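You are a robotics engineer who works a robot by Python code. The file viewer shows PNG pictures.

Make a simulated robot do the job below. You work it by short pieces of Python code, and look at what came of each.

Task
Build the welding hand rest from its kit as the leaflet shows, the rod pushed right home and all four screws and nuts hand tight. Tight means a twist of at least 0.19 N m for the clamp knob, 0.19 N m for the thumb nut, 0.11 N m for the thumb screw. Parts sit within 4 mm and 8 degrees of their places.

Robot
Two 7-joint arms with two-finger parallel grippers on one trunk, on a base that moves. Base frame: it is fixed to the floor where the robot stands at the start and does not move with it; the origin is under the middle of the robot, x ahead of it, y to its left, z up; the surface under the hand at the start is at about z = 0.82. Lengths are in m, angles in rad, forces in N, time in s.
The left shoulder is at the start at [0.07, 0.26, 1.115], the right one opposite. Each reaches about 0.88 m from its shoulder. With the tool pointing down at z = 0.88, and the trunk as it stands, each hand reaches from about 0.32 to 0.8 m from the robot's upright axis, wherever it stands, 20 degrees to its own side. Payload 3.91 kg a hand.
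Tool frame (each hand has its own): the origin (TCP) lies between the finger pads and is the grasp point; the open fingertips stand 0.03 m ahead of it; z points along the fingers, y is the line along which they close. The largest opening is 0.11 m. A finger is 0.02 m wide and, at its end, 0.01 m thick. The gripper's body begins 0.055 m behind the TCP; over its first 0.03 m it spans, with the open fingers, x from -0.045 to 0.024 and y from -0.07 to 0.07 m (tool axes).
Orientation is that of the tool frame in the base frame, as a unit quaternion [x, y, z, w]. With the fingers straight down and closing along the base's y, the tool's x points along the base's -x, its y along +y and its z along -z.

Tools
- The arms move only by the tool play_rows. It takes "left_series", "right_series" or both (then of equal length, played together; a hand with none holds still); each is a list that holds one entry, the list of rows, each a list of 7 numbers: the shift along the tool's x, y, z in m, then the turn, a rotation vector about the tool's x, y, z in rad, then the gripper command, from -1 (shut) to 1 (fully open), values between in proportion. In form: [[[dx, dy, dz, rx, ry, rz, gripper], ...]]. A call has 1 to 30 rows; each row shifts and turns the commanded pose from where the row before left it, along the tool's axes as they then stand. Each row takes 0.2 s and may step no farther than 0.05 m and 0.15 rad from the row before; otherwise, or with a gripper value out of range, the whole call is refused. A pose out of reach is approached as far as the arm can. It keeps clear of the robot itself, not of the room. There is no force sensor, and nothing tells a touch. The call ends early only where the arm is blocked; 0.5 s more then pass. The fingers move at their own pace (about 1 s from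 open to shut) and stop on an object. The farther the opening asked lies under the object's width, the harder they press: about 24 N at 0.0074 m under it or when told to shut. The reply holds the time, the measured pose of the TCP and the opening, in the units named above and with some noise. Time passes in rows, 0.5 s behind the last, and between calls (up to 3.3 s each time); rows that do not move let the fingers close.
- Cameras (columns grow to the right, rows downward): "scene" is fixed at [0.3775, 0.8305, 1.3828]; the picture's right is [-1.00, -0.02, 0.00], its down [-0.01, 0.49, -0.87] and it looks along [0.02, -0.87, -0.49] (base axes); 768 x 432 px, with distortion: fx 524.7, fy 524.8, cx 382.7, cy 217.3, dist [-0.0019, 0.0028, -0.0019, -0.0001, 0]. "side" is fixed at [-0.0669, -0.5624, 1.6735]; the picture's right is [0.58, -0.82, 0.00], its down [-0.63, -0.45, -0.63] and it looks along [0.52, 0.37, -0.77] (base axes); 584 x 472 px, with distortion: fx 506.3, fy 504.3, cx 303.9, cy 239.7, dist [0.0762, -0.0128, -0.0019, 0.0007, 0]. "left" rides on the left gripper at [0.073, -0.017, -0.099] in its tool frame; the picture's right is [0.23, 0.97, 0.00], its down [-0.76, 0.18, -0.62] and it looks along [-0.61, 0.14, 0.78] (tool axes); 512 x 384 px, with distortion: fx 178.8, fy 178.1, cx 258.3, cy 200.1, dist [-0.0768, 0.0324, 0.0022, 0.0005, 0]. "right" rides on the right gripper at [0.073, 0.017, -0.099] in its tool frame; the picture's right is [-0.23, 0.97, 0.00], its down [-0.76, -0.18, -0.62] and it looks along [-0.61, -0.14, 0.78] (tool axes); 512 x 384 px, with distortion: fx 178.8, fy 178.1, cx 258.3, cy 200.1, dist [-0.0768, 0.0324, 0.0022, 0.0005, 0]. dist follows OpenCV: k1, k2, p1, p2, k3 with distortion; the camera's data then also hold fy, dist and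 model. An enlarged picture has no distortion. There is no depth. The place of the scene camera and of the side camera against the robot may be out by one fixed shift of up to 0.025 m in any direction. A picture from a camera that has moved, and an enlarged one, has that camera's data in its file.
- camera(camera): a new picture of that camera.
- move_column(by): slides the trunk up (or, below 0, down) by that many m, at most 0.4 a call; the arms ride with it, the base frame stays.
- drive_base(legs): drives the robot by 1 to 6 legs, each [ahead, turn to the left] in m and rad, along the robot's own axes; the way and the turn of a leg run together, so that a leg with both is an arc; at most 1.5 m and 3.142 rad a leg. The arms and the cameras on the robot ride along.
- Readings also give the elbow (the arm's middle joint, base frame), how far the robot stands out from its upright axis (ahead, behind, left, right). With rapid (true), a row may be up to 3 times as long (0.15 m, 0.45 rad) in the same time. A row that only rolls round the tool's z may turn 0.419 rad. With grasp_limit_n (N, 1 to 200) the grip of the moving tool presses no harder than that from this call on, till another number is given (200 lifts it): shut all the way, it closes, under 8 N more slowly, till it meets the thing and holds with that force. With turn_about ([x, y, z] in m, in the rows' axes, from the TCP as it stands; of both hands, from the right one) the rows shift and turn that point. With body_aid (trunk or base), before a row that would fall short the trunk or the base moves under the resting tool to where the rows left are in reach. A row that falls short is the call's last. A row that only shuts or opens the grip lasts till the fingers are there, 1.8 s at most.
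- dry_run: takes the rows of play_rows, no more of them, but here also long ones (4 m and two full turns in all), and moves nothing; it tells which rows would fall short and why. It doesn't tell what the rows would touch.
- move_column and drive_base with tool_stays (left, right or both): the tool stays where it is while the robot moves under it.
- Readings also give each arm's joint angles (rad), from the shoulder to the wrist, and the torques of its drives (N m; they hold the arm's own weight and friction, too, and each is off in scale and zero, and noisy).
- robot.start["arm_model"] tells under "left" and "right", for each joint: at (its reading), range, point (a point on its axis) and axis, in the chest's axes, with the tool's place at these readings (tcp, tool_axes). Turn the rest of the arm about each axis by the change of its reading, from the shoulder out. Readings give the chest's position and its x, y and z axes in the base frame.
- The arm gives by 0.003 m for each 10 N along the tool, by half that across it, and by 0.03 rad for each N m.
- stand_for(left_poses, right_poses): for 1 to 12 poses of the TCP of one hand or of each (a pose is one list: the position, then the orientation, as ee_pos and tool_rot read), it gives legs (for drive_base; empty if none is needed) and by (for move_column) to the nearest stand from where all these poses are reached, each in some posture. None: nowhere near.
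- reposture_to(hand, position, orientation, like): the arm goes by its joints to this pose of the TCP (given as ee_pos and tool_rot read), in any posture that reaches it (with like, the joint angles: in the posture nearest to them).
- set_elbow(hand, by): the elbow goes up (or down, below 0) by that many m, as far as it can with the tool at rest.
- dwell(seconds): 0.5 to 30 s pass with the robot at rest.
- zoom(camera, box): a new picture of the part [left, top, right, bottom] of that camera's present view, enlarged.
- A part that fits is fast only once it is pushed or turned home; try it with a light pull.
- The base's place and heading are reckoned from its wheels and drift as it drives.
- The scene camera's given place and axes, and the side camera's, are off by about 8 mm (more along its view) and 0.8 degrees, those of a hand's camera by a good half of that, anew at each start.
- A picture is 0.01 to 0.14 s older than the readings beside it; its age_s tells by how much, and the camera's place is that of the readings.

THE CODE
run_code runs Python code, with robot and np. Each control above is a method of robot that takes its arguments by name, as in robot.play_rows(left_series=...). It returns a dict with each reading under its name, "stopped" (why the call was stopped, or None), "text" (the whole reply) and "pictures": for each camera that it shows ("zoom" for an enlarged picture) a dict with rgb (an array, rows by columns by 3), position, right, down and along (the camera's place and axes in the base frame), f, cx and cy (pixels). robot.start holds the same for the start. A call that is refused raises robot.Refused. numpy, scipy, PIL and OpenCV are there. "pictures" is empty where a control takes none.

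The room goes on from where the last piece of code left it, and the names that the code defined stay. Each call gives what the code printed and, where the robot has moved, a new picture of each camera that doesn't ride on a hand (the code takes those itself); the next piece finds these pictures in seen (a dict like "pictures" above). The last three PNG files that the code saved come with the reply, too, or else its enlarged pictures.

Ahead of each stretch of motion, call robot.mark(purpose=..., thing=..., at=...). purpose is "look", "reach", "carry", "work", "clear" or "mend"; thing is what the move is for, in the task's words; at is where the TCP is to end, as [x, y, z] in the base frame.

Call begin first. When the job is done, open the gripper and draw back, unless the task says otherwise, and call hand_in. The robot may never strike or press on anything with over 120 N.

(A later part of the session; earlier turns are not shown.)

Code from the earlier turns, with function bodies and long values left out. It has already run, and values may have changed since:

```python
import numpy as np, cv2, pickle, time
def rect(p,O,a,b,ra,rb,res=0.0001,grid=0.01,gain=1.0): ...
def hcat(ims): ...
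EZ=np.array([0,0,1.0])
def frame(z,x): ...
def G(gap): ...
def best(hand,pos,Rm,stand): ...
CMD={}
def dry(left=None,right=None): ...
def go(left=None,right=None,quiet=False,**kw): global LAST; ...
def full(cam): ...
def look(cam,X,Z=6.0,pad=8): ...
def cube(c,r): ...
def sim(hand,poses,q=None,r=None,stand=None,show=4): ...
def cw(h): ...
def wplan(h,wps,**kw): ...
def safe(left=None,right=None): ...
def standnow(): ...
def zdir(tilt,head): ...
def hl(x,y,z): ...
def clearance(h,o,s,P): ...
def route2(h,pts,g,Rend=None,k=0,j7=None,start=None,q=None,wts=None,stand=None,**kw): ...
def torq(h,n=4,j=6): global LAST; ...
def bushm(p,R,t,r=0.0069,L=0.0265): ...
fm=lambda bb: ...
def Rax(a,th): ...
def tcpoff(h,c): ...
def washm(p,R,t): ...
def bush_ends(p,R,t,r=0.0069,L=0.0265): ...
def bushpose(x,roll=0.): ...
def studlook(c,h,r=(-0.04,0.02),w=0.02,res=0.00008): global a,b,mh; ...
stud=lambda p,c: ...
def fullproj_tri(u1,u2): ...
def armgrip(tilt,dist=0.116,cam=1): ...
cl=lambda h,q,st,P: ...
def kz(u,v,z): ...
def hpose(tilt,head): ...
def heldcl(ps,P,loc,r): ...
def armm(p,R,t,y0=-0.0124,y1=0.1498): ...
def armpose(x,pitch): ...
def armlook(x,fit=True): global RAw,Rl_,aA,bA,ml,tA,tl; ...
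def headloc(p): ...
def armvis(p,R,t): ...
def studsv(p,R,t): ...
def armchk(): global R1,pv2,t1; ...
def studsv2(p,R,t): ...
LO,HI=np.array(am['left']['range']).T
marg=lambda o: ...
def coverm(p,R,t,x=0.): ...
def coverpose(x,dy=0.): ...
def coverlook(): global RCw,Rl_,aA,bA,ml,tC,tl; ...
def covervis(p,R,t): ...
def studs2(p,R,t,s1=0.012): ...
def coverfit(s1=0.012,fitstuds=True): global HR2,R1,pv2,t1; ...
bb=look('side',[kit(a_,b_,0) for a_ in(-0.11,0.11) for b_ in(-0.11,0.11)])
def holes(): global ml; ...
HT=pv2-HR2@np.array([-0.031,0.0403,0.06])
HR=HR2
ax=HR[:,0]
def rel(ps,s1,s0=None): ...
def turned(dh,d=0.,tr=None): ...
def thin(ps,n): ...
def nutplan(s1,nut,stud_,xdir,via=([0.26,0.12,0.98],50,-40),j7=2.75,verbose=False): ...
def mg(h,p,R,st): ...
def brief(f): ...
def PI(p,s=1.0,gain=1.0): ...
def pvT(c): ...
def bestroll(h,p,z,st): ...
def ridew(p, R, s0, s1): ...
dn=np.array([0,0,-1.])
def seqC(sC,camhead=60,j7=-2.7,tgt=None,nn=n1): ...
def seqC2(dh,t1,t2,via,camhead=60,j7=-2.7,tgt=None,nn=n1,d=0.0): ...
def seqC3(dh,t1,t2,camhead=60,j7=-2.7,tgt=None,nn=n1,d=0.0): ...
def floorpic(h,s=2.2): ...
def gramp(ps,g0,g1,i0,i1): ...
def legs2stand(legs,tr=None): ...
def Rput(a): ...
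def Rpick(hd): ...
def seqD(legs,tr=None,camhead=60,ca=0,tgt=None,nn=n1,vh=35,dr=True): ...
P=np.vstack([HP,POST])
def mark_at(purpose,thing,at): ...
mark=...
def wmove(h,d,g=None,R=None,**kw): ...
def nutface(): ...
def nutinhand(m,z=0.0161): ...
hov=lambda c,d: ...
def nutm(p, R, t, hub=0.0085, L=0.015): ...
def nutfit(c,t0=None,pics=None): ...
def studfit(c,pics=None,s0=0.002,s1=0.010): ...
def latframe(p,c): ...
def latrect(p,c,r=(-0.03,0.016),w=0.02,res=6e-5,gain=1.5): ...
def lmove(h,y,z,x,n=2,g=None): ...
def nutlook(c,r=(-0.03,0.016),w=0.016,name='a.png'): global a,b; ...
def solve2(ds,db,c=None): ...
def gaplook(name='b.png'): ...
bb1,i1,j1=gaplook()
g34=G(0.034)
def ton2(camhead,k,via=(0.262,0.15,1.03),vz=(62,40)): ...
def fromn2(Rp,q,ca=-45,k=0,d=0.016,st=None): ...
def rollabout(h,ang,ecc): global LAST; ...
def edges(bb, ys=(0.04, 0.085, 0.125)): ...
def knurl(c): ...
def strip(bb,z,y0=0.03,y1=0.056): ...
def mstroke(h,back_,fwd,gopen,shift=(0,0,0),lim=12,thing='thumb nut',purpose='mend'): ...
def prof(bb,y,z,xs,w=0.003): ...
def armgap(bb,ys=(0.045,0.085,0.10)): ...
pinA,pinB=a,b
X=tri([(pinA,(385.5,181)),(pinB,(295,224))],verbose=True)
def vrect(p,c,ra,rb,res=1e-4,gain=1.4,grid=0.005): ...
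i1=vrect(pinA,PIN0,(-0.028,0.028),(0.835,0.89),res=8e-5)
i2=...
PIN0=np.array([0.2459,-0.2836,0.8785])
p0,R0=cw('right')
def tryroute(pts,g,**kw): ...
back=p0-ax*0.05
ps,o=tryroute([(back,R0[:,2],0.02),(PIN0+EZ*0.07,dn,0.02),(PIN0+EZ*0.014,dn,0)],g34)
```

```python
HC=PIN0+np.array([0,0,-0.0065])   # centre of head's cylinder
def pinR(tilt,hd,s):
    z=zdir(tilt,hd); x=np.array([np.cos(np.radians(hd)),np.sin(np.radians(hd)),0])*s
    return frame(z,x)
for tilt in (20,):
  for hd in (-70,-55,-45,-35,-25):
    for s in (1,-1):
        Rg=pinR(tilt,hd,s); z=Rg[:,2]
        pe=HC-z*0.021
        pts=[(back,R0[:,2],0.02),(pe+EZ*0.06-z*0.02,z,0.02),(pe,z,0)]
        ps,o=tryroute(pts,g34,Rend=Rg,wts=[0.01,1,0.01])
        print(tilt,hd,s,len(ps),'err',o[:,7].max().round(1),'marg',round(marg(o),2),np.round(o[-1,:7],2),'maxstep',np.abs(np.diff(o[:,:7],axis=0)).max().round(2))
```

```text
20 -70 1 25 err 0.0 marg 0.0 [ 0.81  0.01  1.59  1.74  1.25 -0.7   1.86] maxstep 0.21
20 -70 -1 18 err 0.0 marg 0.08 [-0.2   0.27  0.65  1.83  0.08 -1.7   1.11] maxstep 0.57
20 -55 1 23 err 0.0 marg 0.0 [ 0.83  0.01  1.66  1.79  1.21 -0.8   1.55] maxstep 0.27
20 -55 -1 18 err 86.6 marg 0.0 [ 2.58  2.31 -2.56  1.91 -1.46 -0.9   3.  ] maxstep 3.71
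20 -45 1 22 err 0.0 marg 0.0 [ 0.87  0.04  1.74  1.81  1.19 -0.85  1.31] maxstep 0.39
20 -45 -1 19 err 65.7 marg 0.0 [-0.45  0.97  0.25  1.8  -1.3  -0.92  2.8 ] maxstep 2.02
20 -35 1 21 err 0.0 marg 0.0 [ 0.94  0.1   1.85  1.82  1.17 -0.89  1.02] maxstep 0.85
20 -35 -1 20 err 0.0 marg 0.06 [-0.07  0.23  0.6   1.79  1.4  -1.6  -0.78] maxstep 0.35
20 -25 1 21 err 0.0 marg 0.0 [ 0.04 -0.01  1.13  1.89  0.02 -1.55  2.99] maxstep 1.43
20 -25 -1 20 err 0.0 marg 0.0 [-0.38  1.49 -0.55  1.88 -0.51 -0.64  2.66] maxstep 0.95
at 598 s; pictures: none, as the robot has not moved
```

```python
for tilt in (25,35):
  for hd in (-60,-45,-30,-15,0,15,30):
    for s in (1,-1):
        Rg=pinR(tilt,hd,s); z=Rg[:,2]
        pe=HC-z*0.022
        pts=[(back,R0[:,2],0.02),(pe+EZ*0.06-z*0.02,z,0.02),(pe,z,0)]
        ps,o=tryroute(pts,g34,Rend=Rg,wts=[0.01,1,0.01])
        ms=np.abs(np.diff(o[:,:7],axis=0)).max()
        if o[:,7].max()<1 and ms<0.45: print(tilt,hd,s,len(ps),'err',o[:,7].max().round(1),'marg',round(marg(o),2),np.round(o[-1,:7],2),'maxstep',ms.round(2),'q6min',o[:,5].min().round(2))
print(brief(dry)); print(brief(safe)); print(brief(best))
```

```text
25 -60 1 23 err 0.0 marg 0.0 [ 0.69 -0.07  1.48  1.81  1.19 -0.83  1.87] maxstep 0.18 q6min -1.02
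25 -60 -1 18 err 0.0 marg 0.08 [-0.3   0.33  0.48  1.87  0.37 -1.6   0.88] maxstep 0.28 q6min -1.82
25 -45 1 22 err 0.0 marg 0.0 [ 0.75 -0.06  1.63  1.86  1.1  -0.94  1.54] maxstep 0.28 q6min -1.13
25 0 1 18 err 0.0 marg 0.11 [ 0.24  0.05  1.18  1.81  1.24 -1.63  1.26] maxstep 0.24 q6min -1.84
25 15 -1 23 err 0.0 marg 0.01 [-0.93  1.01  0.41  1.82 -0.58 -0.44  1.43] maxstep 0.35 q6min -0.94
25 30 -1 24 err 0.0 marg 0.01 [-0.93  1.02  0.44  1.75 -0.63 -0.27  1.17] maxstep 0.34 q6min -0.88
35 -60 1 22 err 0.0 marg 0.0 [ 0.34 -0.15  1.08  1.83  1.13 -0.87  2.37] maxstep 0.22 q6min -0.87
35 -45 1 21 err 0.0 marg 0.01 [ 0.27 -0.19  1.14  1.91  0.85 -1.04  2.36] maxstep 0.33 q6min -1.07
35 -15 -1 20 err 0.0 marg 0.01 [-0.88  1.01  0.15  1.94 -0.14 -0.87  1.74] maxstep 0.39 q6min -1.04
35 0 -1 21 err 0.0 marg 0.01 [-0.92  0.88  0.33  1.9  -0.25 -0.63  1.41] maxstep 0.35 q6min -0.88
35 15 -1 22 err 0.0 marg 0.01 [-0.94  0.84  0.43  1.83 -0.38 -0.4   1.19] maxstep 0.39 q6min -0.79
35 30 -1 23 err 0.0 marg 0.01 [-0.94  0.87  0.48  1.73 -0.49 -0.18  0.99] maxstep 0.31 q6min -0.71
build_map(0) =kw; 'left' left build_tupl(2) 'right' right build_tupl(2) build_tupl(2) get_iter for_iter unpack_seq(2) =h, ps; ps pop_jump_i jump_backw relrows + NULL CMD h [] 0 [] CMD h [] 1 [] ps C3 build_list(1) kw, h '_series' {+} =; jump_backw end_for pop_top robot .dry_run () build_map(0) kw dict_merge C1 'text' [] RET
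max + NULL <code> make_funct left, right build_tupl(2) get_iter C0 C1 =N; N build_tupl(1) <code> make_funct set_functi =sub; dry + NULL sub left C1 sub right C1 C2 =txt; txt .startswith + NULL|self 'every' C1 to_bool pop_jump_i RuntimeError + NULL txt C1 raise_vara return_con
fam + NULL hand, pos Rm, stand C4 unpack_seq(2) =Q, E; len + NULL Q C1 to_bool pop_jump_i return_con margin + NULL hand, Q C2 =m, m; .argmax + NULL|self C0 =i, m; i [] Q, i [] E, i [] build_tupl(3) RET
at 598 s; pictures: none, as the robot has not moved
```

```python
H1=hl(-0.018,0.1203,0.0738)
hp=look('right',cube(H1,0.03),6.0); sp=look('side',cube(H1,0.03),6.0)
print(HR.T@(np.array(hp['position'])-HT), )
Y,Zh=HR[:,1],HR[:,2]
i1=rect(hp,hl(-0.018,0,0),-Y,Zh,(-0.14,-0.10),(0.05,0.09),res=6e-5,grid=0.002,gain=1.6)
i2=rect(sp,hl(-0.018,0,0),-Y,Zh,(-0.14,-0.10),(0.05,0.09),res=6e-5,grid=0.002,gain=1.8)
hcat([i1,i2]).save('a.png'); PI(full('right'),1.8,1.2).save('b.png')
```

```text
[-0.1494  0.0988  0.0871]
at 598 s; pictures: a.png, b.png
```

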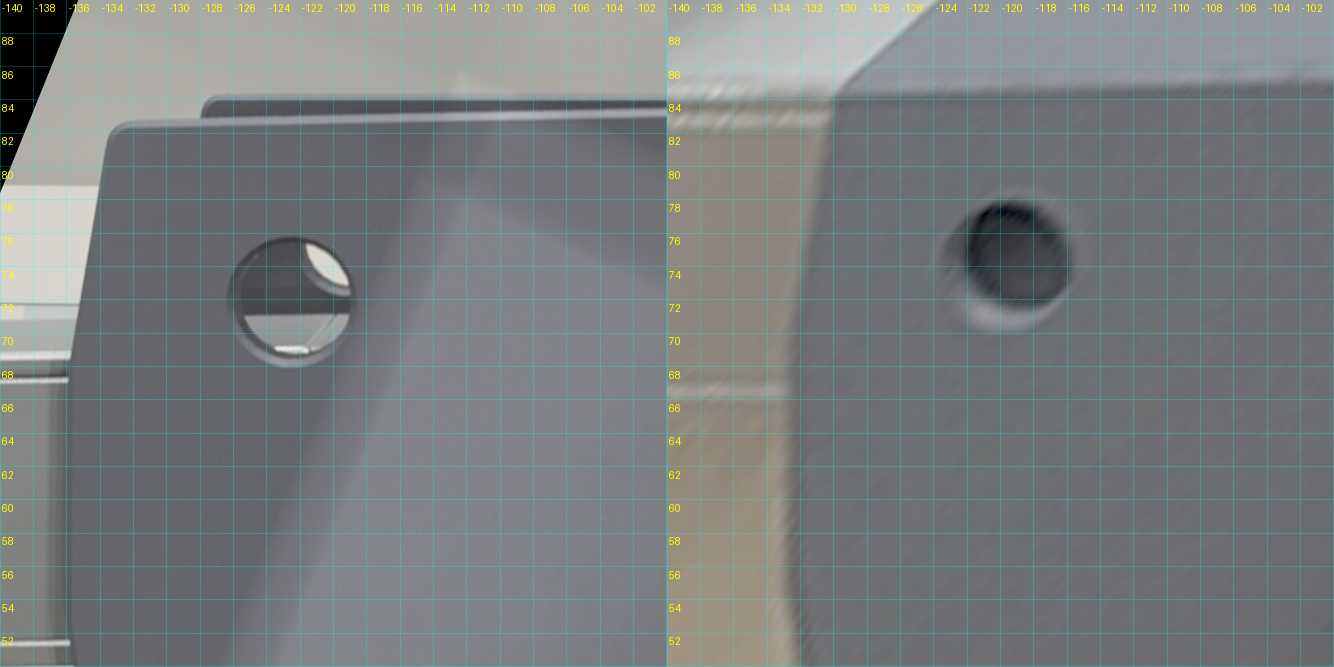

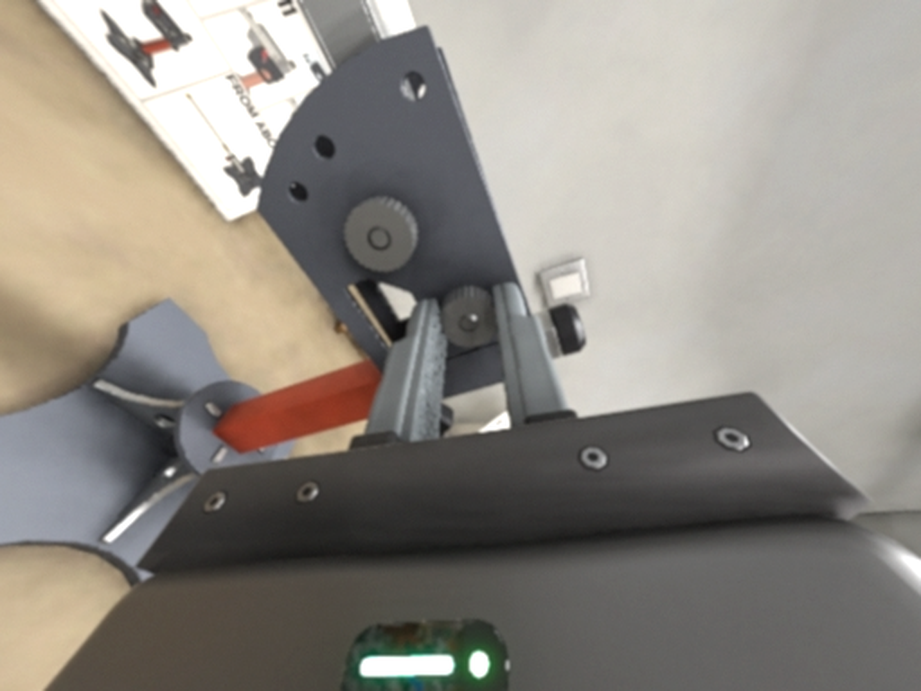

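```python
p0,R0=cw('right')
pb=p0-ax*0.06+Y*0.016-Zh*0.011
ps=[(CMD['right'][0],CMD['right'][1],g34)]+wplan('right',[(p0-ax*0.025,R0,g34,0.01),(pb,R0,g34,0)],vmax=0.03)
print(len(ps))
safe(right=ps); mark('clear','thumb nut',ps[-1][0])
r=go(right=ps)
hp=look('right',cube(H1,0.03),6.0); sp=look('side',cube(H1,0.03),6.0)
cam=HR.T@(np.array(hp['position'])-HT); print(cam)
i1=rect(hp,hl(-0.018,0,0),-Y,Zh,(-0.14,-0.10),(0.05,0.09),res=6e-5,grid=0.002,gain=1.6)
i2=rect(sp,hl(-0.018,0,0),-Y,Zh,(-0.14,-0.10),(0.05,0.09),res=6e-5,grid=0.002,gain=1.8)
hcat([i1,i2]).save('a.png')
bb,(j1,j2)=gaplook(); print(edges(bb),armgap(bb)); j1.save('b.png')
```

```text
6
right p [ 0.239  -0.0752  1.075 ] err mm [-1.  -6.4 -4.8] mrad [ 3.4 -2.8  6.5] read err [-1.2 -5.2 -2.6] gap 0.0334 q [-0.39, 0.08, -0.14, 2.29, 0.92, -0.22, 1.48]
clock 600.8 chest z 1.3783 stopped None
[-0.2078  0.1133  0.076 ]
Traceback (most recent call last):
  File "code306", line 12, in <module>
    bb,(j1,j2)=gaplook(); print(edges(bb),armgap(bb)); j1.save('b.png')
    ^^^^^^^^^^
ValueError: too many values to unpack (expected 2)
at 601 s; pictures: scene, side, a.png
```

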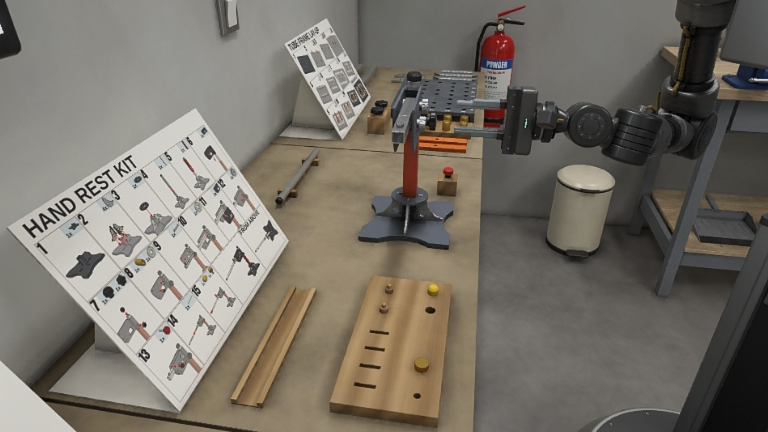

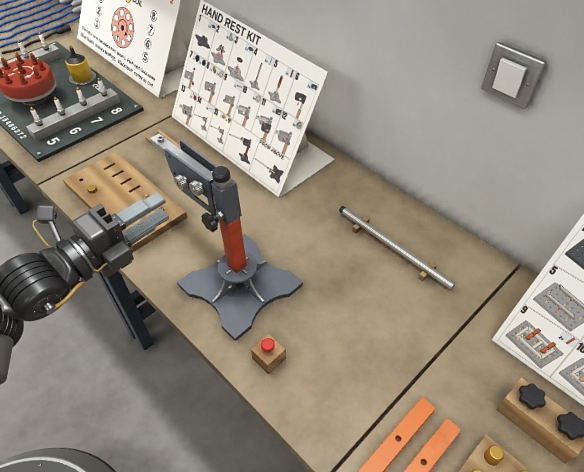

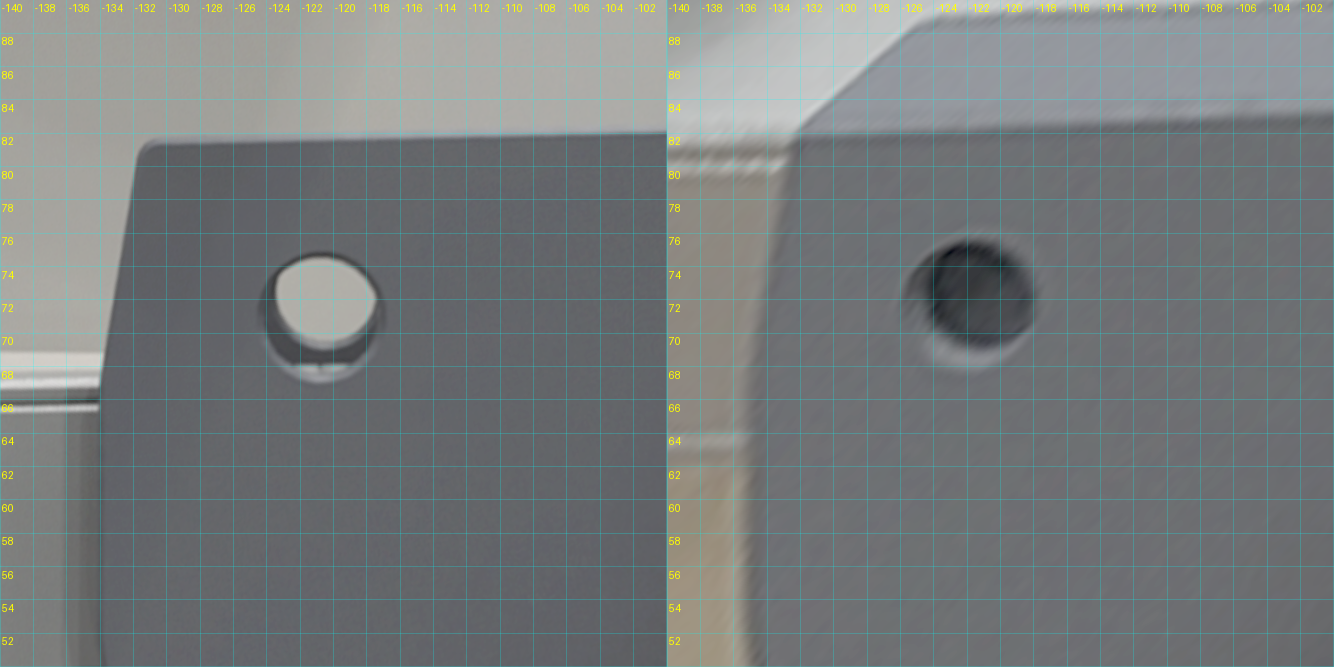

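```python
hpH1=hp
bb,j1,j2=gaplook(); print(edges(bb),armgap(bb))
sc=look('scene',cube(hl(0,0.08,0.06),0.06),6.0)
hcat([j1,PI(sc,1.3,1.4)]).save('b.png')
PI(full('right'),1.8,1.2).save('a.png')
```

```text
[26.  27.2 28.4] [11.78 12.36 12.58]
at 601 s; pictures: b.png, a.png
```

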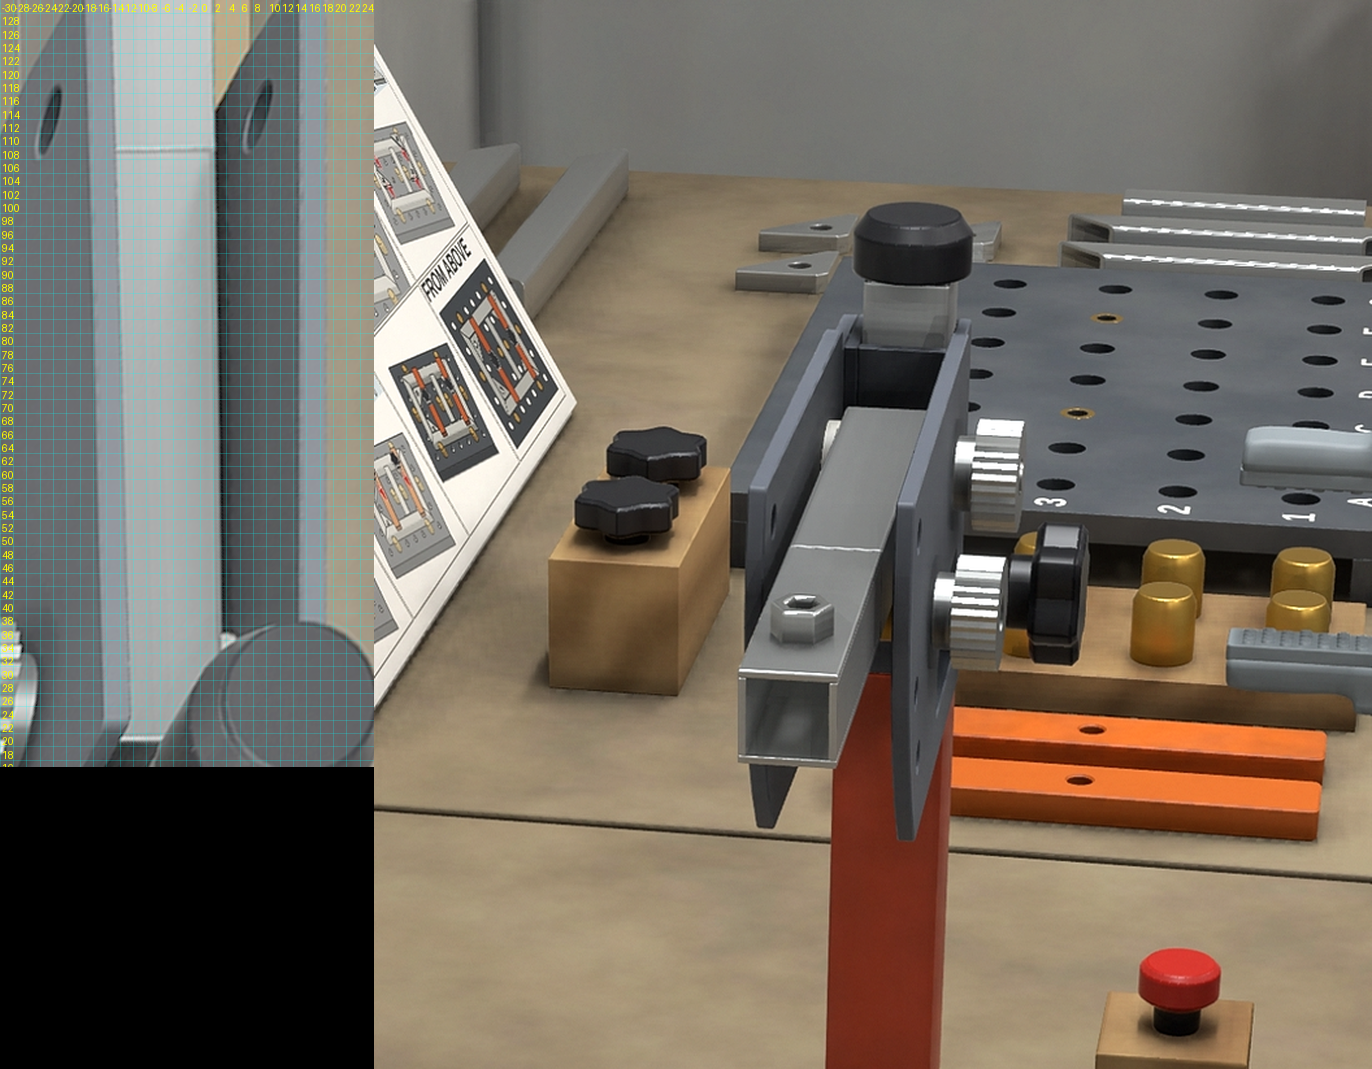

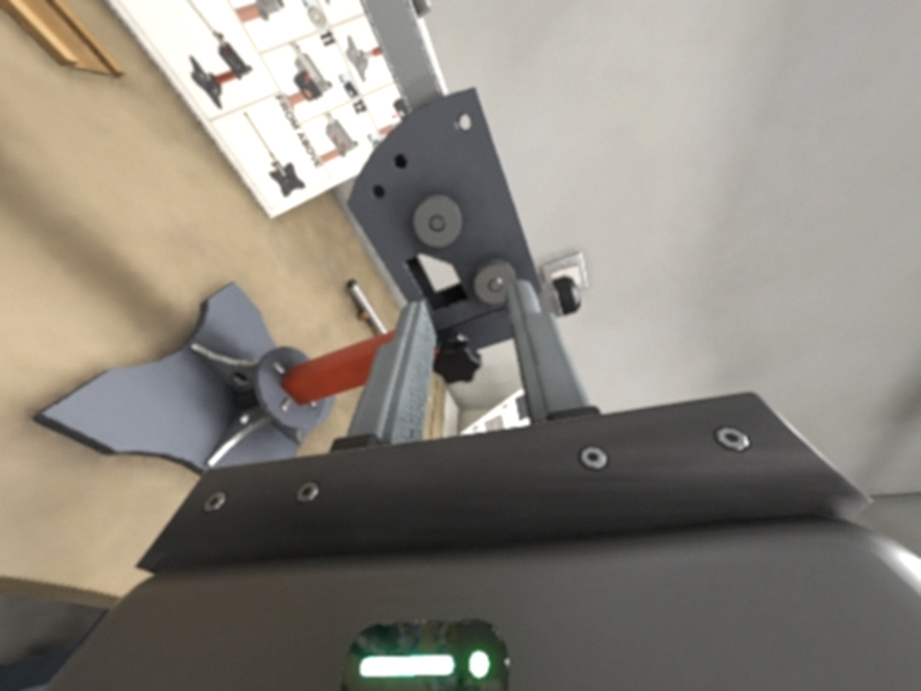

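```python
p0,R0=cw('right')
Rg=pinR(25,0,1); zg=Rg[:,2]; pe=HC-zg*0.022
g40=G(0.040)
pts=[(pe+EZ*0.075-zg*0.02,zg,0.03),(pe+EZ*0.025,zg,0)]
ps=route2('right',pts,g40,Rend=Rg,wts=[1,0.01],wmax=0.13)
o=sim('right',ps,show=0); print(len(ps)); print(np.round(o[:,:8],2))
print(clearance('right',o,standnow(),P))
print(dry(right=ps))
```

```text
18
[[ -0.37   0.06  -0.14   2.3    0.93  -0.25   1.47   0.  ]
 [ -0.38   0.07  -0.12   2.32   0.94  -0.32   1.51   0.  ]
 [ -0.39   0.08  -0.08   2.35   0.96  -0.43   1.59   0.  ]
 [ -0.4    0.11  -0.04   2.38   0.98  -0.56   1.69   0.  ]
 [ -0.42   0.15  -0.     2.41   0.99  -0.69   1.8    0.  ]
 [ -0.45   0.23   0.03   2.42   0.99  -0.82   1.96   0.  ]
 [ -0.51   0.35   0.04   2.42   0.97  -0.94   2.19   0.  ]
 [ -0.6    0.53   0.02   2.41   0.93  -1.04   2.53   0.  ]
 [ -0.71   0.78  -0.02   2.39   0.88  -1.12   2.96   0.  ]
 [  0.15   1.33  -1.56   2.42   1.46  -1.11   3.   126.16]
 [  0.61   1.22  -2.56   2.51   1.46  -0.8    3.   313.55]
 [  0.4    1.22  -2.56   2.51   1.46  -0.64   3.   372.6 ]
 [  0.31   1.22  -2.56   2.51   1.46  -0.61   3.   406.08]
 [  0.23   1.23  -2.56   2.51   1.46  -0.59   3.   435.09]
 [  0.17   1.2   -2.56   2.51   1.46  -0.57   3.   465.57]
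 [  0.15   1.16  -2.56   2.51   1.46  -0.55   3.   483.56]
 [  0.14   1.13  -2.56   2.51   1.46  -0.54   3.   494.56]
 [  0.13   1.12  -2.56   2.51   1.46  -0.53   3.   499.13]]
[118. 115. 111. 107. 104. 101. 100. 102. 104. 104. 192. 253. 279. 290. 294. 290. 289. 288.]
right hand would fall short: row 10, 11, 12, 13, 14, 15, 16, 17, 18 (row 10: joint 7 at its end (1 is at the shoulder); short by 0.017 m and 0.122 rad; another posture of the arm reaches the last pose; with body_aid the robot looks for a place from which the rows are in reach)
at 601 s; pictures: scene, side
```

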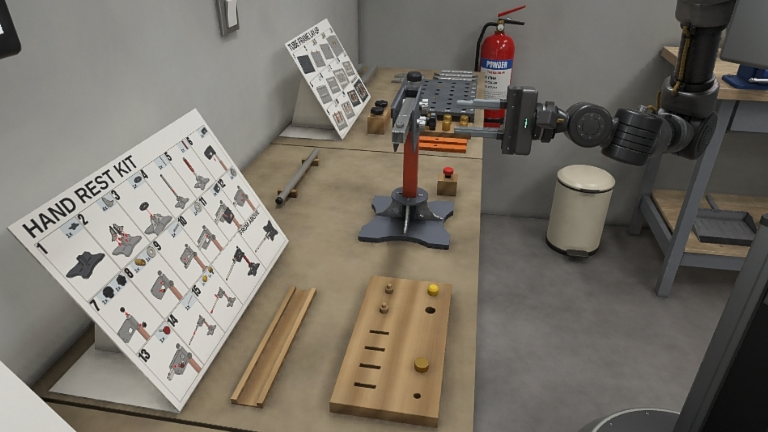

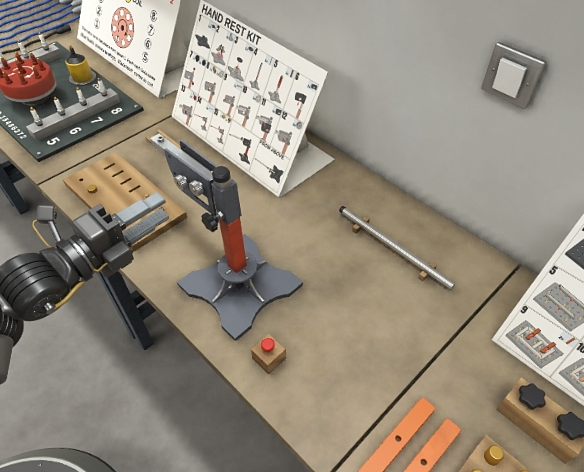

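```python
def insR(Rg,a):
    """tool orientation with the pin along ax; a = direction of tool x round the pin axis (0 up, 90 left)"""
    Pk=frame(dn,Rg[:,0])          # pin frame at pick (z = towards tip, x ~ tool x)
    return Rput(a)@Pk.T@Rg
PL=0.0535  # head centre to tip (assumed)
res=[]
for tilt in (25,35):
  for hd in (-75,-60,-45,-30,-15,0,15,30,45):
    for s in (1,-1):
      for k in (0,-1):
        Rg=pinR(tilt,hd,s); zg=Rg[:,2]; pe=HC-zg*0.022
        ps=route2('right',[(pe+EZ*0.075-zg*0.02,zg,0.03),(pe,zg,0)],g40,Rend=Rg,k=k,wts=[1,0.01],wmax=0.13)
        if len(ps)>34: continue
        o=sim('right',ps,show=0); ms=np.abs(np.diff(o[:,:7],axis=0)).max()
        if o[:,7].max()<1 and ms<0.4:
            m=np.minimum(o[:,:7]-LO,HI-o[:,:7]).min(0)
            print(tilt,hd,s,k,len(ps),'marg',np.round(m,2),np.round(o[-1,:7],2),'step',ms.round(2)); res.append((tilt,hd,s,k,o[-1,:7]))
```

```text
25 -75 1 0 25 marg [0.79 0.14 1.09 0.11 0.01 1.07 0.9 ] [ 0.73 -0.06  1.48  1.74  1.23 -0.67  2.1 ] step 0.18
25 -60 1 0 23 marg [0.79 0.15 1.04 0.1  0.   1.01 1.15] [ 0.72 -0.07  1.53  1.81  1.16 -0.81  1.85] step 0.22
25 -45 1 0 22 marg [0.78 0.16 0.9  0.1  0.   0.9  1.19] [ 0.78 -0.05  1.67  1.86  1.07 -0.93  1.52] step 0.3
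35 -75 1 0 24 marg [0.79 0.18 1.38 0.16 0.01 1.25 0.57] [ 0.5  -0.14  1.18  1.74  1.22 -0.66  2.44] step 0.2
35 -60 1 0 22 marg [0.79 0.2  1.41 0.14 0.01 1.16 0.66] [ 0.39 -0.17  1.15  1.84  1.09 -0.85  2.34] step 0.26
35 15 -1 0 22 marg [0.01 0.48 1.81 0.14 0.55 1.2  1.4 ] [-0.92  0.82  0.46  1.83 -0.41 -0.41  1.16] step 0.34
35 45 -1 0 24 marg [0.01 0.48 1.71 0.16 0.55 1.33 1.42] [-0.91  0.93  0.5   1.62 -0.61  0.02  0.78] step 0.31
at 601 s; pictures: none, as the robot has not moved
```

```python
for tilt,hd in ((25,-60),(25,-50)):
    Rg=pinR(tilt,hd,1); zg=Rg[:,2]; pe=HC-zg*0.022
    ps=route2('right',[(pe+EZ*0.075-zg*0.02,zg,0.03),(pe,zg,0)],g40,Rend=Rg,wts=[1,0.01],wmax=0.13)
    o=sim('right',ps,show=0); print(tilt,hd,dry(right=ps)[:150]); print(np.round(o[::3,:7],2)); print(clearance('right',o,standnow(),P).min())
    for a in (180,135,90,45,0):
        Ri=insR(Rg,a); hc=H1-ax*(PL+0.012); pi_=hc-Ri[:,2]*0.022
        ps2=route2('right',[(pe+EZ*0.05,zg,0.005),(pi_-ax*0.03,Ri[:,2],0.02),(pi_,Ri[:,2],0),(pi_+ax*0.048,Ri[:,2],0)],-1,Rend=Ri,start=(pe,Rg,-1),wts=[0.001,1,0.001,0.001],wmax=0.13)
        o2=sim('right',ps2,q=o[-1,:7],show=0)
        m=np.minimum(o2[:,:7]-LO,HI-o2[:,:7]).min(0)
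        print('  a',a,len(ps2),'err',o2[:,7].max().round(1),np.round(m,2),np.round(o2[-1,:7],2),'step',np.abs(np.diff(o2[:,:7],axis=0)).max().round(2),clearance('right',o2,standnow(),P).min())
```

```text
25 -60 right hand would fall short: row 13, 14, 15, 16, 17, 18, 19 (row 13: the arm would meet the robot's body; short by 0.006 m and 0.07 rad; another postu
[[-0.37  0.05 -0.14  2.29  0.93 -0.23  1.46]
 [-0.32 -0.01 -0.06  2.33  1.03 -0.39  1.61]
 [-0.23 -0.05  0.07  2.38  1.16 -0.65  1.72]
 [-0.08 -0.08  0.29  2.41  1.36 -0.95  1.67]
 [ 0.3  -0.24  0.77  2.35  1.46 -0.98  1.38]
 [ 0.68 -0.19  1.22  2.24  1.46 -0.87  1.25]
 [ 0.91 -0.02  1.49  2.07  1.46 -0.71  1.31]
 [ 0.73 -0.07  1.52  1.83  1.19 -0.81  1.81]]
30.0
  a 180 26 err 145.2 [1.2  0.01 0.   0.   0.   0.05 0.  ] [ 1.71  0.02  2.56  2.42  1.46 -1.77  2.46] step 1.67 37.0
  a 135 31 err 213.6 [1.04 0.3  0.   0.   0.   0.13 0.  ] [ 1.77  0.17  2.56  2.38  1.38 -1.65  3.  ] step 1.74 37.0
  a 90 28 err 0.0 [0.73 0.01 1.05 0.09 0.12 0.76 0.11] [-0.25 -0.05  0.48  2.24 -0.19 -0.41  1.71] step 0.51 37.0
  a 45 23 err 0.0 [0.76 0.01 1.05 0.16 0.13 0.91 0.1 ] [-0.21 -0.17  0.47  2.04 -0.09  0.09  2.26] step 0.33 36.0
  a 0 20 err 0.0 [0.83 0.01 1.05 0.26 0.14 1.11 0.06] [-0.14 -0.17  0.22  1.89  0.4   0.37  2.93] step 0.47 28.0
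25 -50 right hand would fall short: row 13, 14, 15, 16, 17, 18 (row 13: the arm would meet the robot's body; short by 0.008 m and 0.07 rad; another posture o
[[-0.37  0.06 -0.14  2.29  0.93 -0.24  1.46]
 [-0.33  0.   -0.06  2.34  1.03 -0.42  1.62]
 [-0.26 -0.02  0.08  2.39  1.15 -0.7   1.75]
 [-0.11 -0.05  0.3   2.41  1.35 -1.02  1.7 ]
 [ 0.39 -0.24  0.92  2.34  1.46 -1.06  1.21]
 [ 0.82 -0.12  1.42  2.23  1.46 -0.92  0.99]
 [ 0.86 -0.01  1.59  1.99  1.36 -0.85  1.28]
 [ 0.75 -0.07  1.61  1.84  1.1  -0.89  1.64]]
42.0
  a 180 27 err 143.1 [1.2  0.01 0.   0.   0.   0.04 0.  ] [ 1.71  0.02  2.56  2.42  1.46 -1.77  2.46] step 0.9 43.0
  a 135 31 err 147.4 [1.22 0.2  0.   0.   0.   0.   0.72] [ 1.65 -0.13  2.46  2.37  0.78 -1.78 -2.28] step 0.43 48.0
  a 90 27 err 0.0 [0.66 0.02 0.97 0.09 0.13 0.73 0.  ] [-0.29  0.06  0.35  2.24 -0.03 -0.41  1.72] step 0.69 47.0
  a 45 23 err 0.0 [0.77 0.01 0.97 0.17 0.16 0.84 0.01] [-0.2  -0.19  0.5   2.04 -0.13  0.09  2.25] step 0.59 46.0
  a 0 19 err 0.0 [0.83 0.01 0.97 0.24 0.15 1.   0.07] [-0.14 -0.2   0.26  1.89  0.35  0.37  2.91] step 0.49 38.0
at 601 s; pictures: scene, side
```

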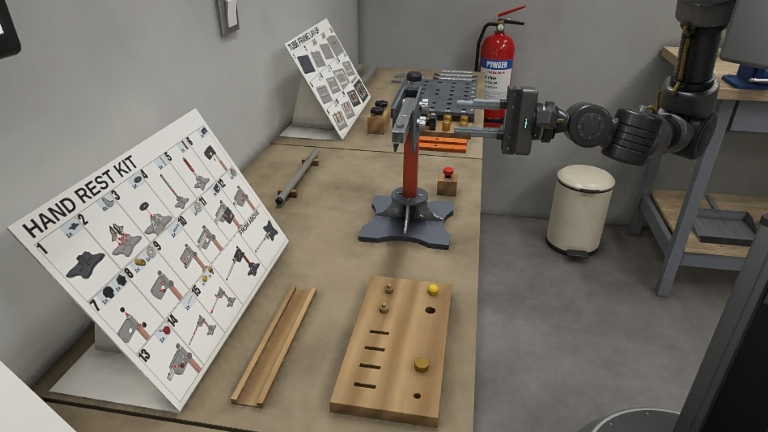

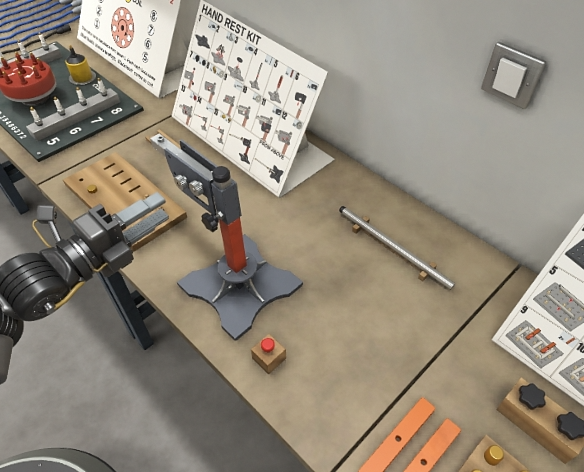

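```python
rng=np.random.default_rng(1); out=[]
import time; t0=time.time()
for it in range(260):
    tilt=rng.choice([0,15,25]); hd=rng.uniform(0,80); cam=rng.uniform(-180,180)
    if tilt==0: Rg=Rpick(cam); s=0
    else: s=rng.choice([1,-1]); Rg=pinR(tilt,hd,s)
    zg=Rg[:,2]; pe=HC-zg*0.022
    f=rng.uniform(0.35,0.8); top=pe+EZ*0.06-zg*0.01
    mid=p0+(top-p0)*f+np.array([rng.uniform(-0.06,0.02),rng.uniform(-0.04,0.02),rng.uniform(-0.04,0.02)])
    mt,mh=rng.uniform(45,80),rng.uniform(10,70)
    try: ps=route2('right',[(mid,zdir(mt,mh),0.06),(top,zg,0.02),(pe,zg,0)],g40,Rend=Rg,wts=[f,1-f,0.01],wmax=0.14)
    except Exception as e: continue
    if len(ps)>27: continue
    o=sim('right',ps,show=0); ms=np.abs(np.diff(o[:,:7],axis=0)).max()
    if o[:,7].max()<1 and ms<0.4:
        out.append((marg(o),len(ps),tilt,hd,cam,s,f,mid,mt,mh,ms,o[-1,:7]))
    if time.time()-t0>100: break
out.sort(key=lambda x:-x[0])
for x in out[:14]: print(np.round(x[:7],2),np.round(x[7],3),np.round(x[8:11],2),np.round(x[11],2))
print(it,len(out))
```

```text
[  0.01  22.    25.    23.23 104.4   -1.     0.6 ] [ 0.219 -0.228  0.97 ] [79.12 11.82  0.28] [-0.96  1.04  0.41  1.78 -0.56 -0.33  1.31]
[ 0.01 25.   25.   60.68 74.06 -1.    0.75] [ 0.24  -0.22   0.976] [46.2  20.86  0.25] [-0.94  1.18  0.35  1.58 -0.65  0.09  0.75]
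[  0.01  23.    25.    50.28 179.79  -1.     0.53] [ 0.25  -0.22   0.995] [71.32 19.69  0.3 ] [-0.96  1.12  0.4   1.64 -0.63 -0.02  0.89]
[  0.01  26.    25.    73.92 105.25  -1.     0.37] [ 0.221 -0.149  1.032] [75.66 63.87  0.23] [-0.9   1.28  0.23  1.5  -0.64  0.23  0.58]
[ 0.01 23.   25.   43.2  98.6  -1.    0.59] [ 0.226 -0.233  0.981] [68.61 44.23  0.28] [-0.96  1.09  0.42  1.68 -0.62 -0.11  0.99]
[ 0.01 25.   25.   70.86 56.19 -1.    0.51] [ 0.214 -0.196  1.029] [78.36 59.47  0.3 ] [-0.91  1.25  0.27  1.52 -0.65  0.2   0.61]
[ 0.01 23.   25.   47.61 27.57 -1.    0.75] [ 0.257 -0.216  0.991] [55.69 47.69  0.28] [-0.96  1.11  0.4   1.66 -0.62 -0.05  0.93]
[   0.01   26.     25.     76.48 -149.85   -1.      0.67] [ 0.184 -0.256  0.962] [75.4  30.02  0.31] [-0.88  1.29  0.2   1.49 -0.64  0.25  0.54]
[  0.01  25.    25.    63.93 140.81  -1.     0.79] [ 0.209 -0.27   0.953] [60.27 58.42  0.3 ] [-0.93  1.2   0.33  1.56 -0.65  0.12  0.7 ]
[ 0.01 24.   25.   59.8  53.38 -1.    0.44] [ 0.219 -0.192  1.042] [79.68 55.14  0.34] [-0.94  1.17  0.36  1.58 -0.65  0.08  0.75]
[ 0.01 24.   15.   35.31 76.48 -1.    0.45] [ 0.256 -0.195  0.991] [72.4  56.53  0.37] [-0.95  1.27  0.29  1.72 -0.65 -0.21  1.34]
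[ 0.01 22.   25.   26.21 75.   -1.    0.58] [ 0.254 -0.195  0.995] [46.18 53.74  0.33] [-0.96  1.05  0.41  1.77 -0.56 -0.3   1.26]
[ 0.01 22.   25.    6.68 51.81 -1.    0.6 ] [ 0.234 -0.177  0.982] [61.89 55.09  0.32] [-0.94  1.06  0.35  1.85 -0.52 -0.52  1.61]
[   0.01   27.     15.     66.51 -115.16   -1.      0.72] [ 0.259 -0.222  0.96 ] [49.73 18.73  0.32] [-0.93  1.38  0.17  1.62 -0.62  0.03  0.85]
259 51
at 601 s; pictures: none, as the robot has not moved
```

```python
out.sort(key=lambda x:(x[2],x[1]))
def build(x):
    _,n,tilt,hd,cam,s,f,mid,mt,mh,ms,q=x
    Rg=Rpick(cam) if tilt==0 else pinR(tilt,hd,s); zg=Rg[:,2]; pe=HC-zg*0.022; top=pe+EZ*0.06-zg*0.01
    return Rg,pe,route2('right',[(mid,zdir(mt,mh),0.06),(top,zg,0.02),(pe,zg,0)],g40,Rend=Rg,wts=[f,1-f,0.01],wmax=0.14)
sel=[x for x in out if x[2]==0][:6]+[x for x in out if x[2]==15][:4]+[x for x in out if x[2]==25][:4]
for x in sel:
    Rg,pe,ps=build(x); print(np.round(x[:7],2),np.round(x[7],3),np.round(x[8:11],2),np.round(x[11],2),dry(right=ps)[:110])
```

```text
[  0.    21.     0.    69.7  132.62   0.     0.56] [ 0.238 -0.171  0.999] [69.91 55.29  0.36] [-0.4   1.31 -0.1   1.61 -1.07 -0.26  2.9 ] every row is in reach
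[   0.01   21.     15.      3.69 -105.1    -1.      0.43] [ 0.248 -0.14   1.033] [74.87 25.63  0.3 ] [-0.92  1.32  0.19  1.81 -0.61 -0.42  1.97] every row is in reach
[   0.01   21.     15.     12.74 -177.39   -1.      0.46] [ 0.204 -0.19   0.999] [68.17 23.3   0.38] [-0.93  1.28  0.24  1.78 -0.63 -0.37  1.77] every row is in reach
[  0.01  22.    15.    16.49 -59.45  -1.     0.48] [ 0.245 -0.172  1.003] [63.75 37.67  0.25] [-0.94  1.28  0.25  1.78 -0.63 -0.34  1.69] every row is in reach
[   0.01   22.     15.     25.57 -137.56   -1.      0.42] [ 0.238 -0.153  1.034] [72.07 20.82  0.34] [-0.94  1.27  0.28  1.75 -0.65 -0.28  1.51] every row is in reach
[ 0.01 20.   25.    0.32 57.71 -1.    0.42] [ 0.189 -0.138  1.045] [70.21 23.72  0.28] [-0.93  1.08  0.31  1.87 -0.51 -0.59  1.74] every row is in reach
[  0.01  21.    25.    16.1  175.76  -1.     0.69] [ 0.204 -0.217  0.981] [58.35 40.23  0.39] [-0.95  1.04  0.39  1.81 -0.55 -0.42  1.43] every row is in reach
[  0.01  22.    25.    23.23 104.4   -1.     0.6 ] [ 0.219 -0.228  0.97 ] [79.12 11.82  0.28] [-0.96  1.04  0.41  1.78 -0.56 -0.33  1.31] every row is in reach
[ 0.01 22.   25.   26.21 75.   -1.    0.58] [ 0.254 -0.195  0.995] [46.18 53.74  0.33] [-0.96  1.05  0.41  1.77 -0.56 -0.3   1.26] every row is in reach
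at 601 s; pictures: scene, side
```

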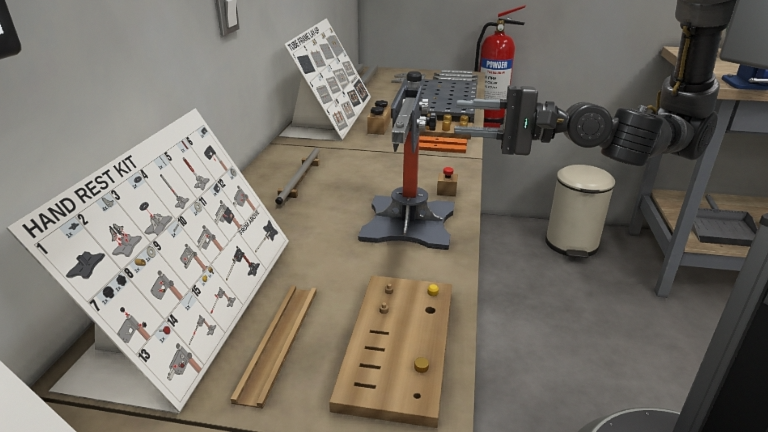

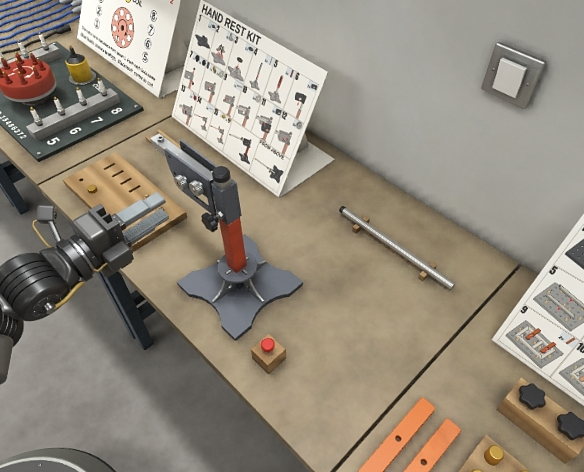

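```python
Rg=Rpick(190); pe=HC+EZ*0.0215; top=pe+EZ*0.07
best_=[]
for mid,mt,mh,f in [((0.238,-0.171,0.999),70,55,0.56),((0.225,-0.17,1.0),65,45,0.5),((0.225,-0.17,1.0),60,45,0.5),((0.225,-0.17,1.0),55,45,0.5),((0.225,-0.18,1.0),55,60,0.5),((0.225,-0.18,1.0),50,70,0.5)]:
    ps=route2('right',[(np.array(mid),zdir(mt,mh),0.06),(top,dn,0.02),(pe+EZ*0.025,dn,0)],g40,Rend=Rg,wts=[f,1-f,0.01],wmax=0.14)
    o=sim('right',ps,show=0); m=np.minimum(o[:,:7]-LO,HI-o[:,:7]).min(0)
    print(mid,mt,mh,len(ps),'err',o[:,7].max().round(1),np.round(m,2),np.round(o[-1,:7],2),'step',np.abs(np.diff(o[:,:7],axis=0)).max().round(2),clearance('right',o,standnow(),P).min(),dry(right=ps)[:60])
    Ri=Rput(90); pi_=H1-ax*(PL+0.012+0.0215)
    ps2=route2('right',[(pe+EZ*0.06,dn,0.01),(np.array(mid)+[-0.02,0,0.02],zdir(mt,mh),0.06),(pi_-ax*0.02,ax,0.015),(pi_,ax,0)],-1,Rend=Ri,start=(pe,Rg,-1),wts=[0.001,0.5,0.5,0.001],wmax=0.14)
    o2=sim('right',ps2,q=o[-1,:7],show=0); m=np.minimum(o2[:,:7]-LO,HI-o2[:,:7]).min(0)
    print('   back',len(ps2),'err',o2[:,7].max().round(1),np.round(m,2),np.round(o2[-1,:7],2),'step',np.abs(np.diff(o2[:,:7],axis=0)).max().round(2),clearance('right',o2,standnow(),P).min())
```

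```text
(0.238, -0.171, 0.999) 70 55 23 err 0.0 [0.   0.5  1.83 0.22 0.42 1.67 0.75] [-1.15  1.65  0.27  1.72 -0.69 -0.09  2.14] step 0.4 86.0 every row is in reach
   back 23 err 3.9 [0.   0.66 1.19 0.15 0.01 1.68 0.63] [-0.09  0.27 -0.6   2.26  1.46 -0.25  1.12] step 0.42 88.0
(0.225, -0.17, 1.0) 65 45 22 err 0.0 [0.   0.5  1.82 0.21 0.42 1.7  0.81] [-1.15  1.65  0.27  1.72 -0.69 -0.09  2.14] step 0.44 86.0 every row is in reach
   back 22 err 3.5 [0.   0.66 1.21 0.13 0.01 1.65 0.67] [-0.09  0.27 -0.6   2.26  1.46 -0.25  1.12] step 0.32 88.0
(0.225, -0.17, 1.0) 60 45 22 err 0.0 [0.   0.49 1.82 0.2  0.42 1.65 0.78] [-1.15  1.65  0.27  1.72 -0.69 -0.09  2.14] step 0.33 84.0 every row is in reach
   back 22 err 5.5 [0.   0.66 1.27 0.11 0.01 1.6  0.63] [-0.09  0.27 -0.6   2.26  1.46 -0.25  1.12] step 0.26 87.0
(0.225, -0.17, 1.0) 55 45 22 err 0.0 [0.   0.49 1.82 0.19 0.42 1.6  0.73] [-1.15  1.65  0.27  1.72 -0.69 -0.09  2.14] step 0.28 82.0 every row is in reach
   back 22 err 10.1 [0.   0.01 1.67 0.11 0.21 1.48 0.85] [-0.22 -0.38  0.18  2.27  0.45 -0.22  1.09] step 0.46 85.0
(0.225, -0.18, 1.0) 55 60 22 err 0.0 [0.   0.5  1.82 0.19 0.42 1.62 0.62] [-1.15  1.65  0.27  1.72 -0.69 -0.09  2.14] step 0.45 84.0 every row is in reach
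   back 23 err 12.6 [0.   0.56 1.35 0.09 0.01 1.56 0.49] [-0.09  0.27 -0.6   2.26  1.46 -0.25  1.12] step 0.23 87.0
(0.225, -0.18, 1.0) 50 70 23 err 0.0 [0.   0.49 1.83 0.17 0.41 1.58 0.5 ] [-1.15  1.65  0.27  1.72 -0.69 -0.09  2.14] step 0.45 80.0 every row is in reach
   back 23 err 2.5 [0.   0.66 1.2  0.06 0.   1.51 0.38] [-0.09  0.27 -0.6   2.26  1.46 -0.25  1.12] step 0.36 84.0
at 601 s; pictures: scene, side
```

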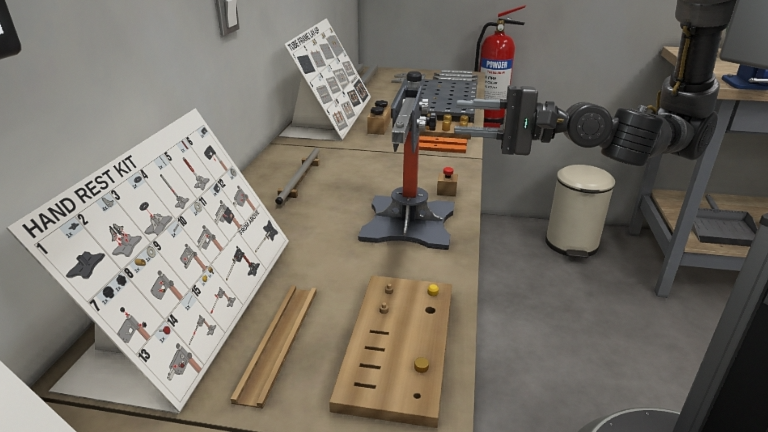

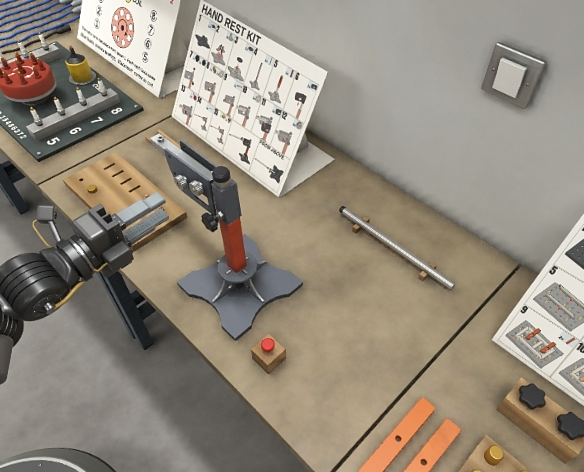

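```python
mid=np.array((0.225,-0.17,1.0))
ps=route2('right',[(mid,zdir(60,45),0.06),(top,dn,0.02),(pe+EZ*0.027,dn,0)],g40,Rend=Rg,wts=[0.5,0.5,0.01],wmax=0.14)
safe(right=ps); mark('reach','red pin',ps[-1][0])
r=go(right=ps)
hp=look('right',cube(PIN0,0.04),4.0); sc=look('scene',cube(PIN0+EZ*0.01,0.04),6.0)
hcat([PI(hp,1.2,1.1),PI(sc,1.0,1.3)]).save('a.png'); print(r['right_elbow'])
```

```text
right p [ 0.2432 -0.3037  0.9173] err mm [ 1.2 -6.  -3.2] mrad [ 1.  -3.4  5.6] read err [ 1.  -7.7 -2.9] gap 0.0396 q [-0.58, 1.4, 0.02, 1.67, -1.02, -0.19, 1.96]
clock 605.7 chest z 1.3768 stopped None
[0.0786, -0.4138, 1.311]
at 606 s; pictures: scene, side, a.png
```

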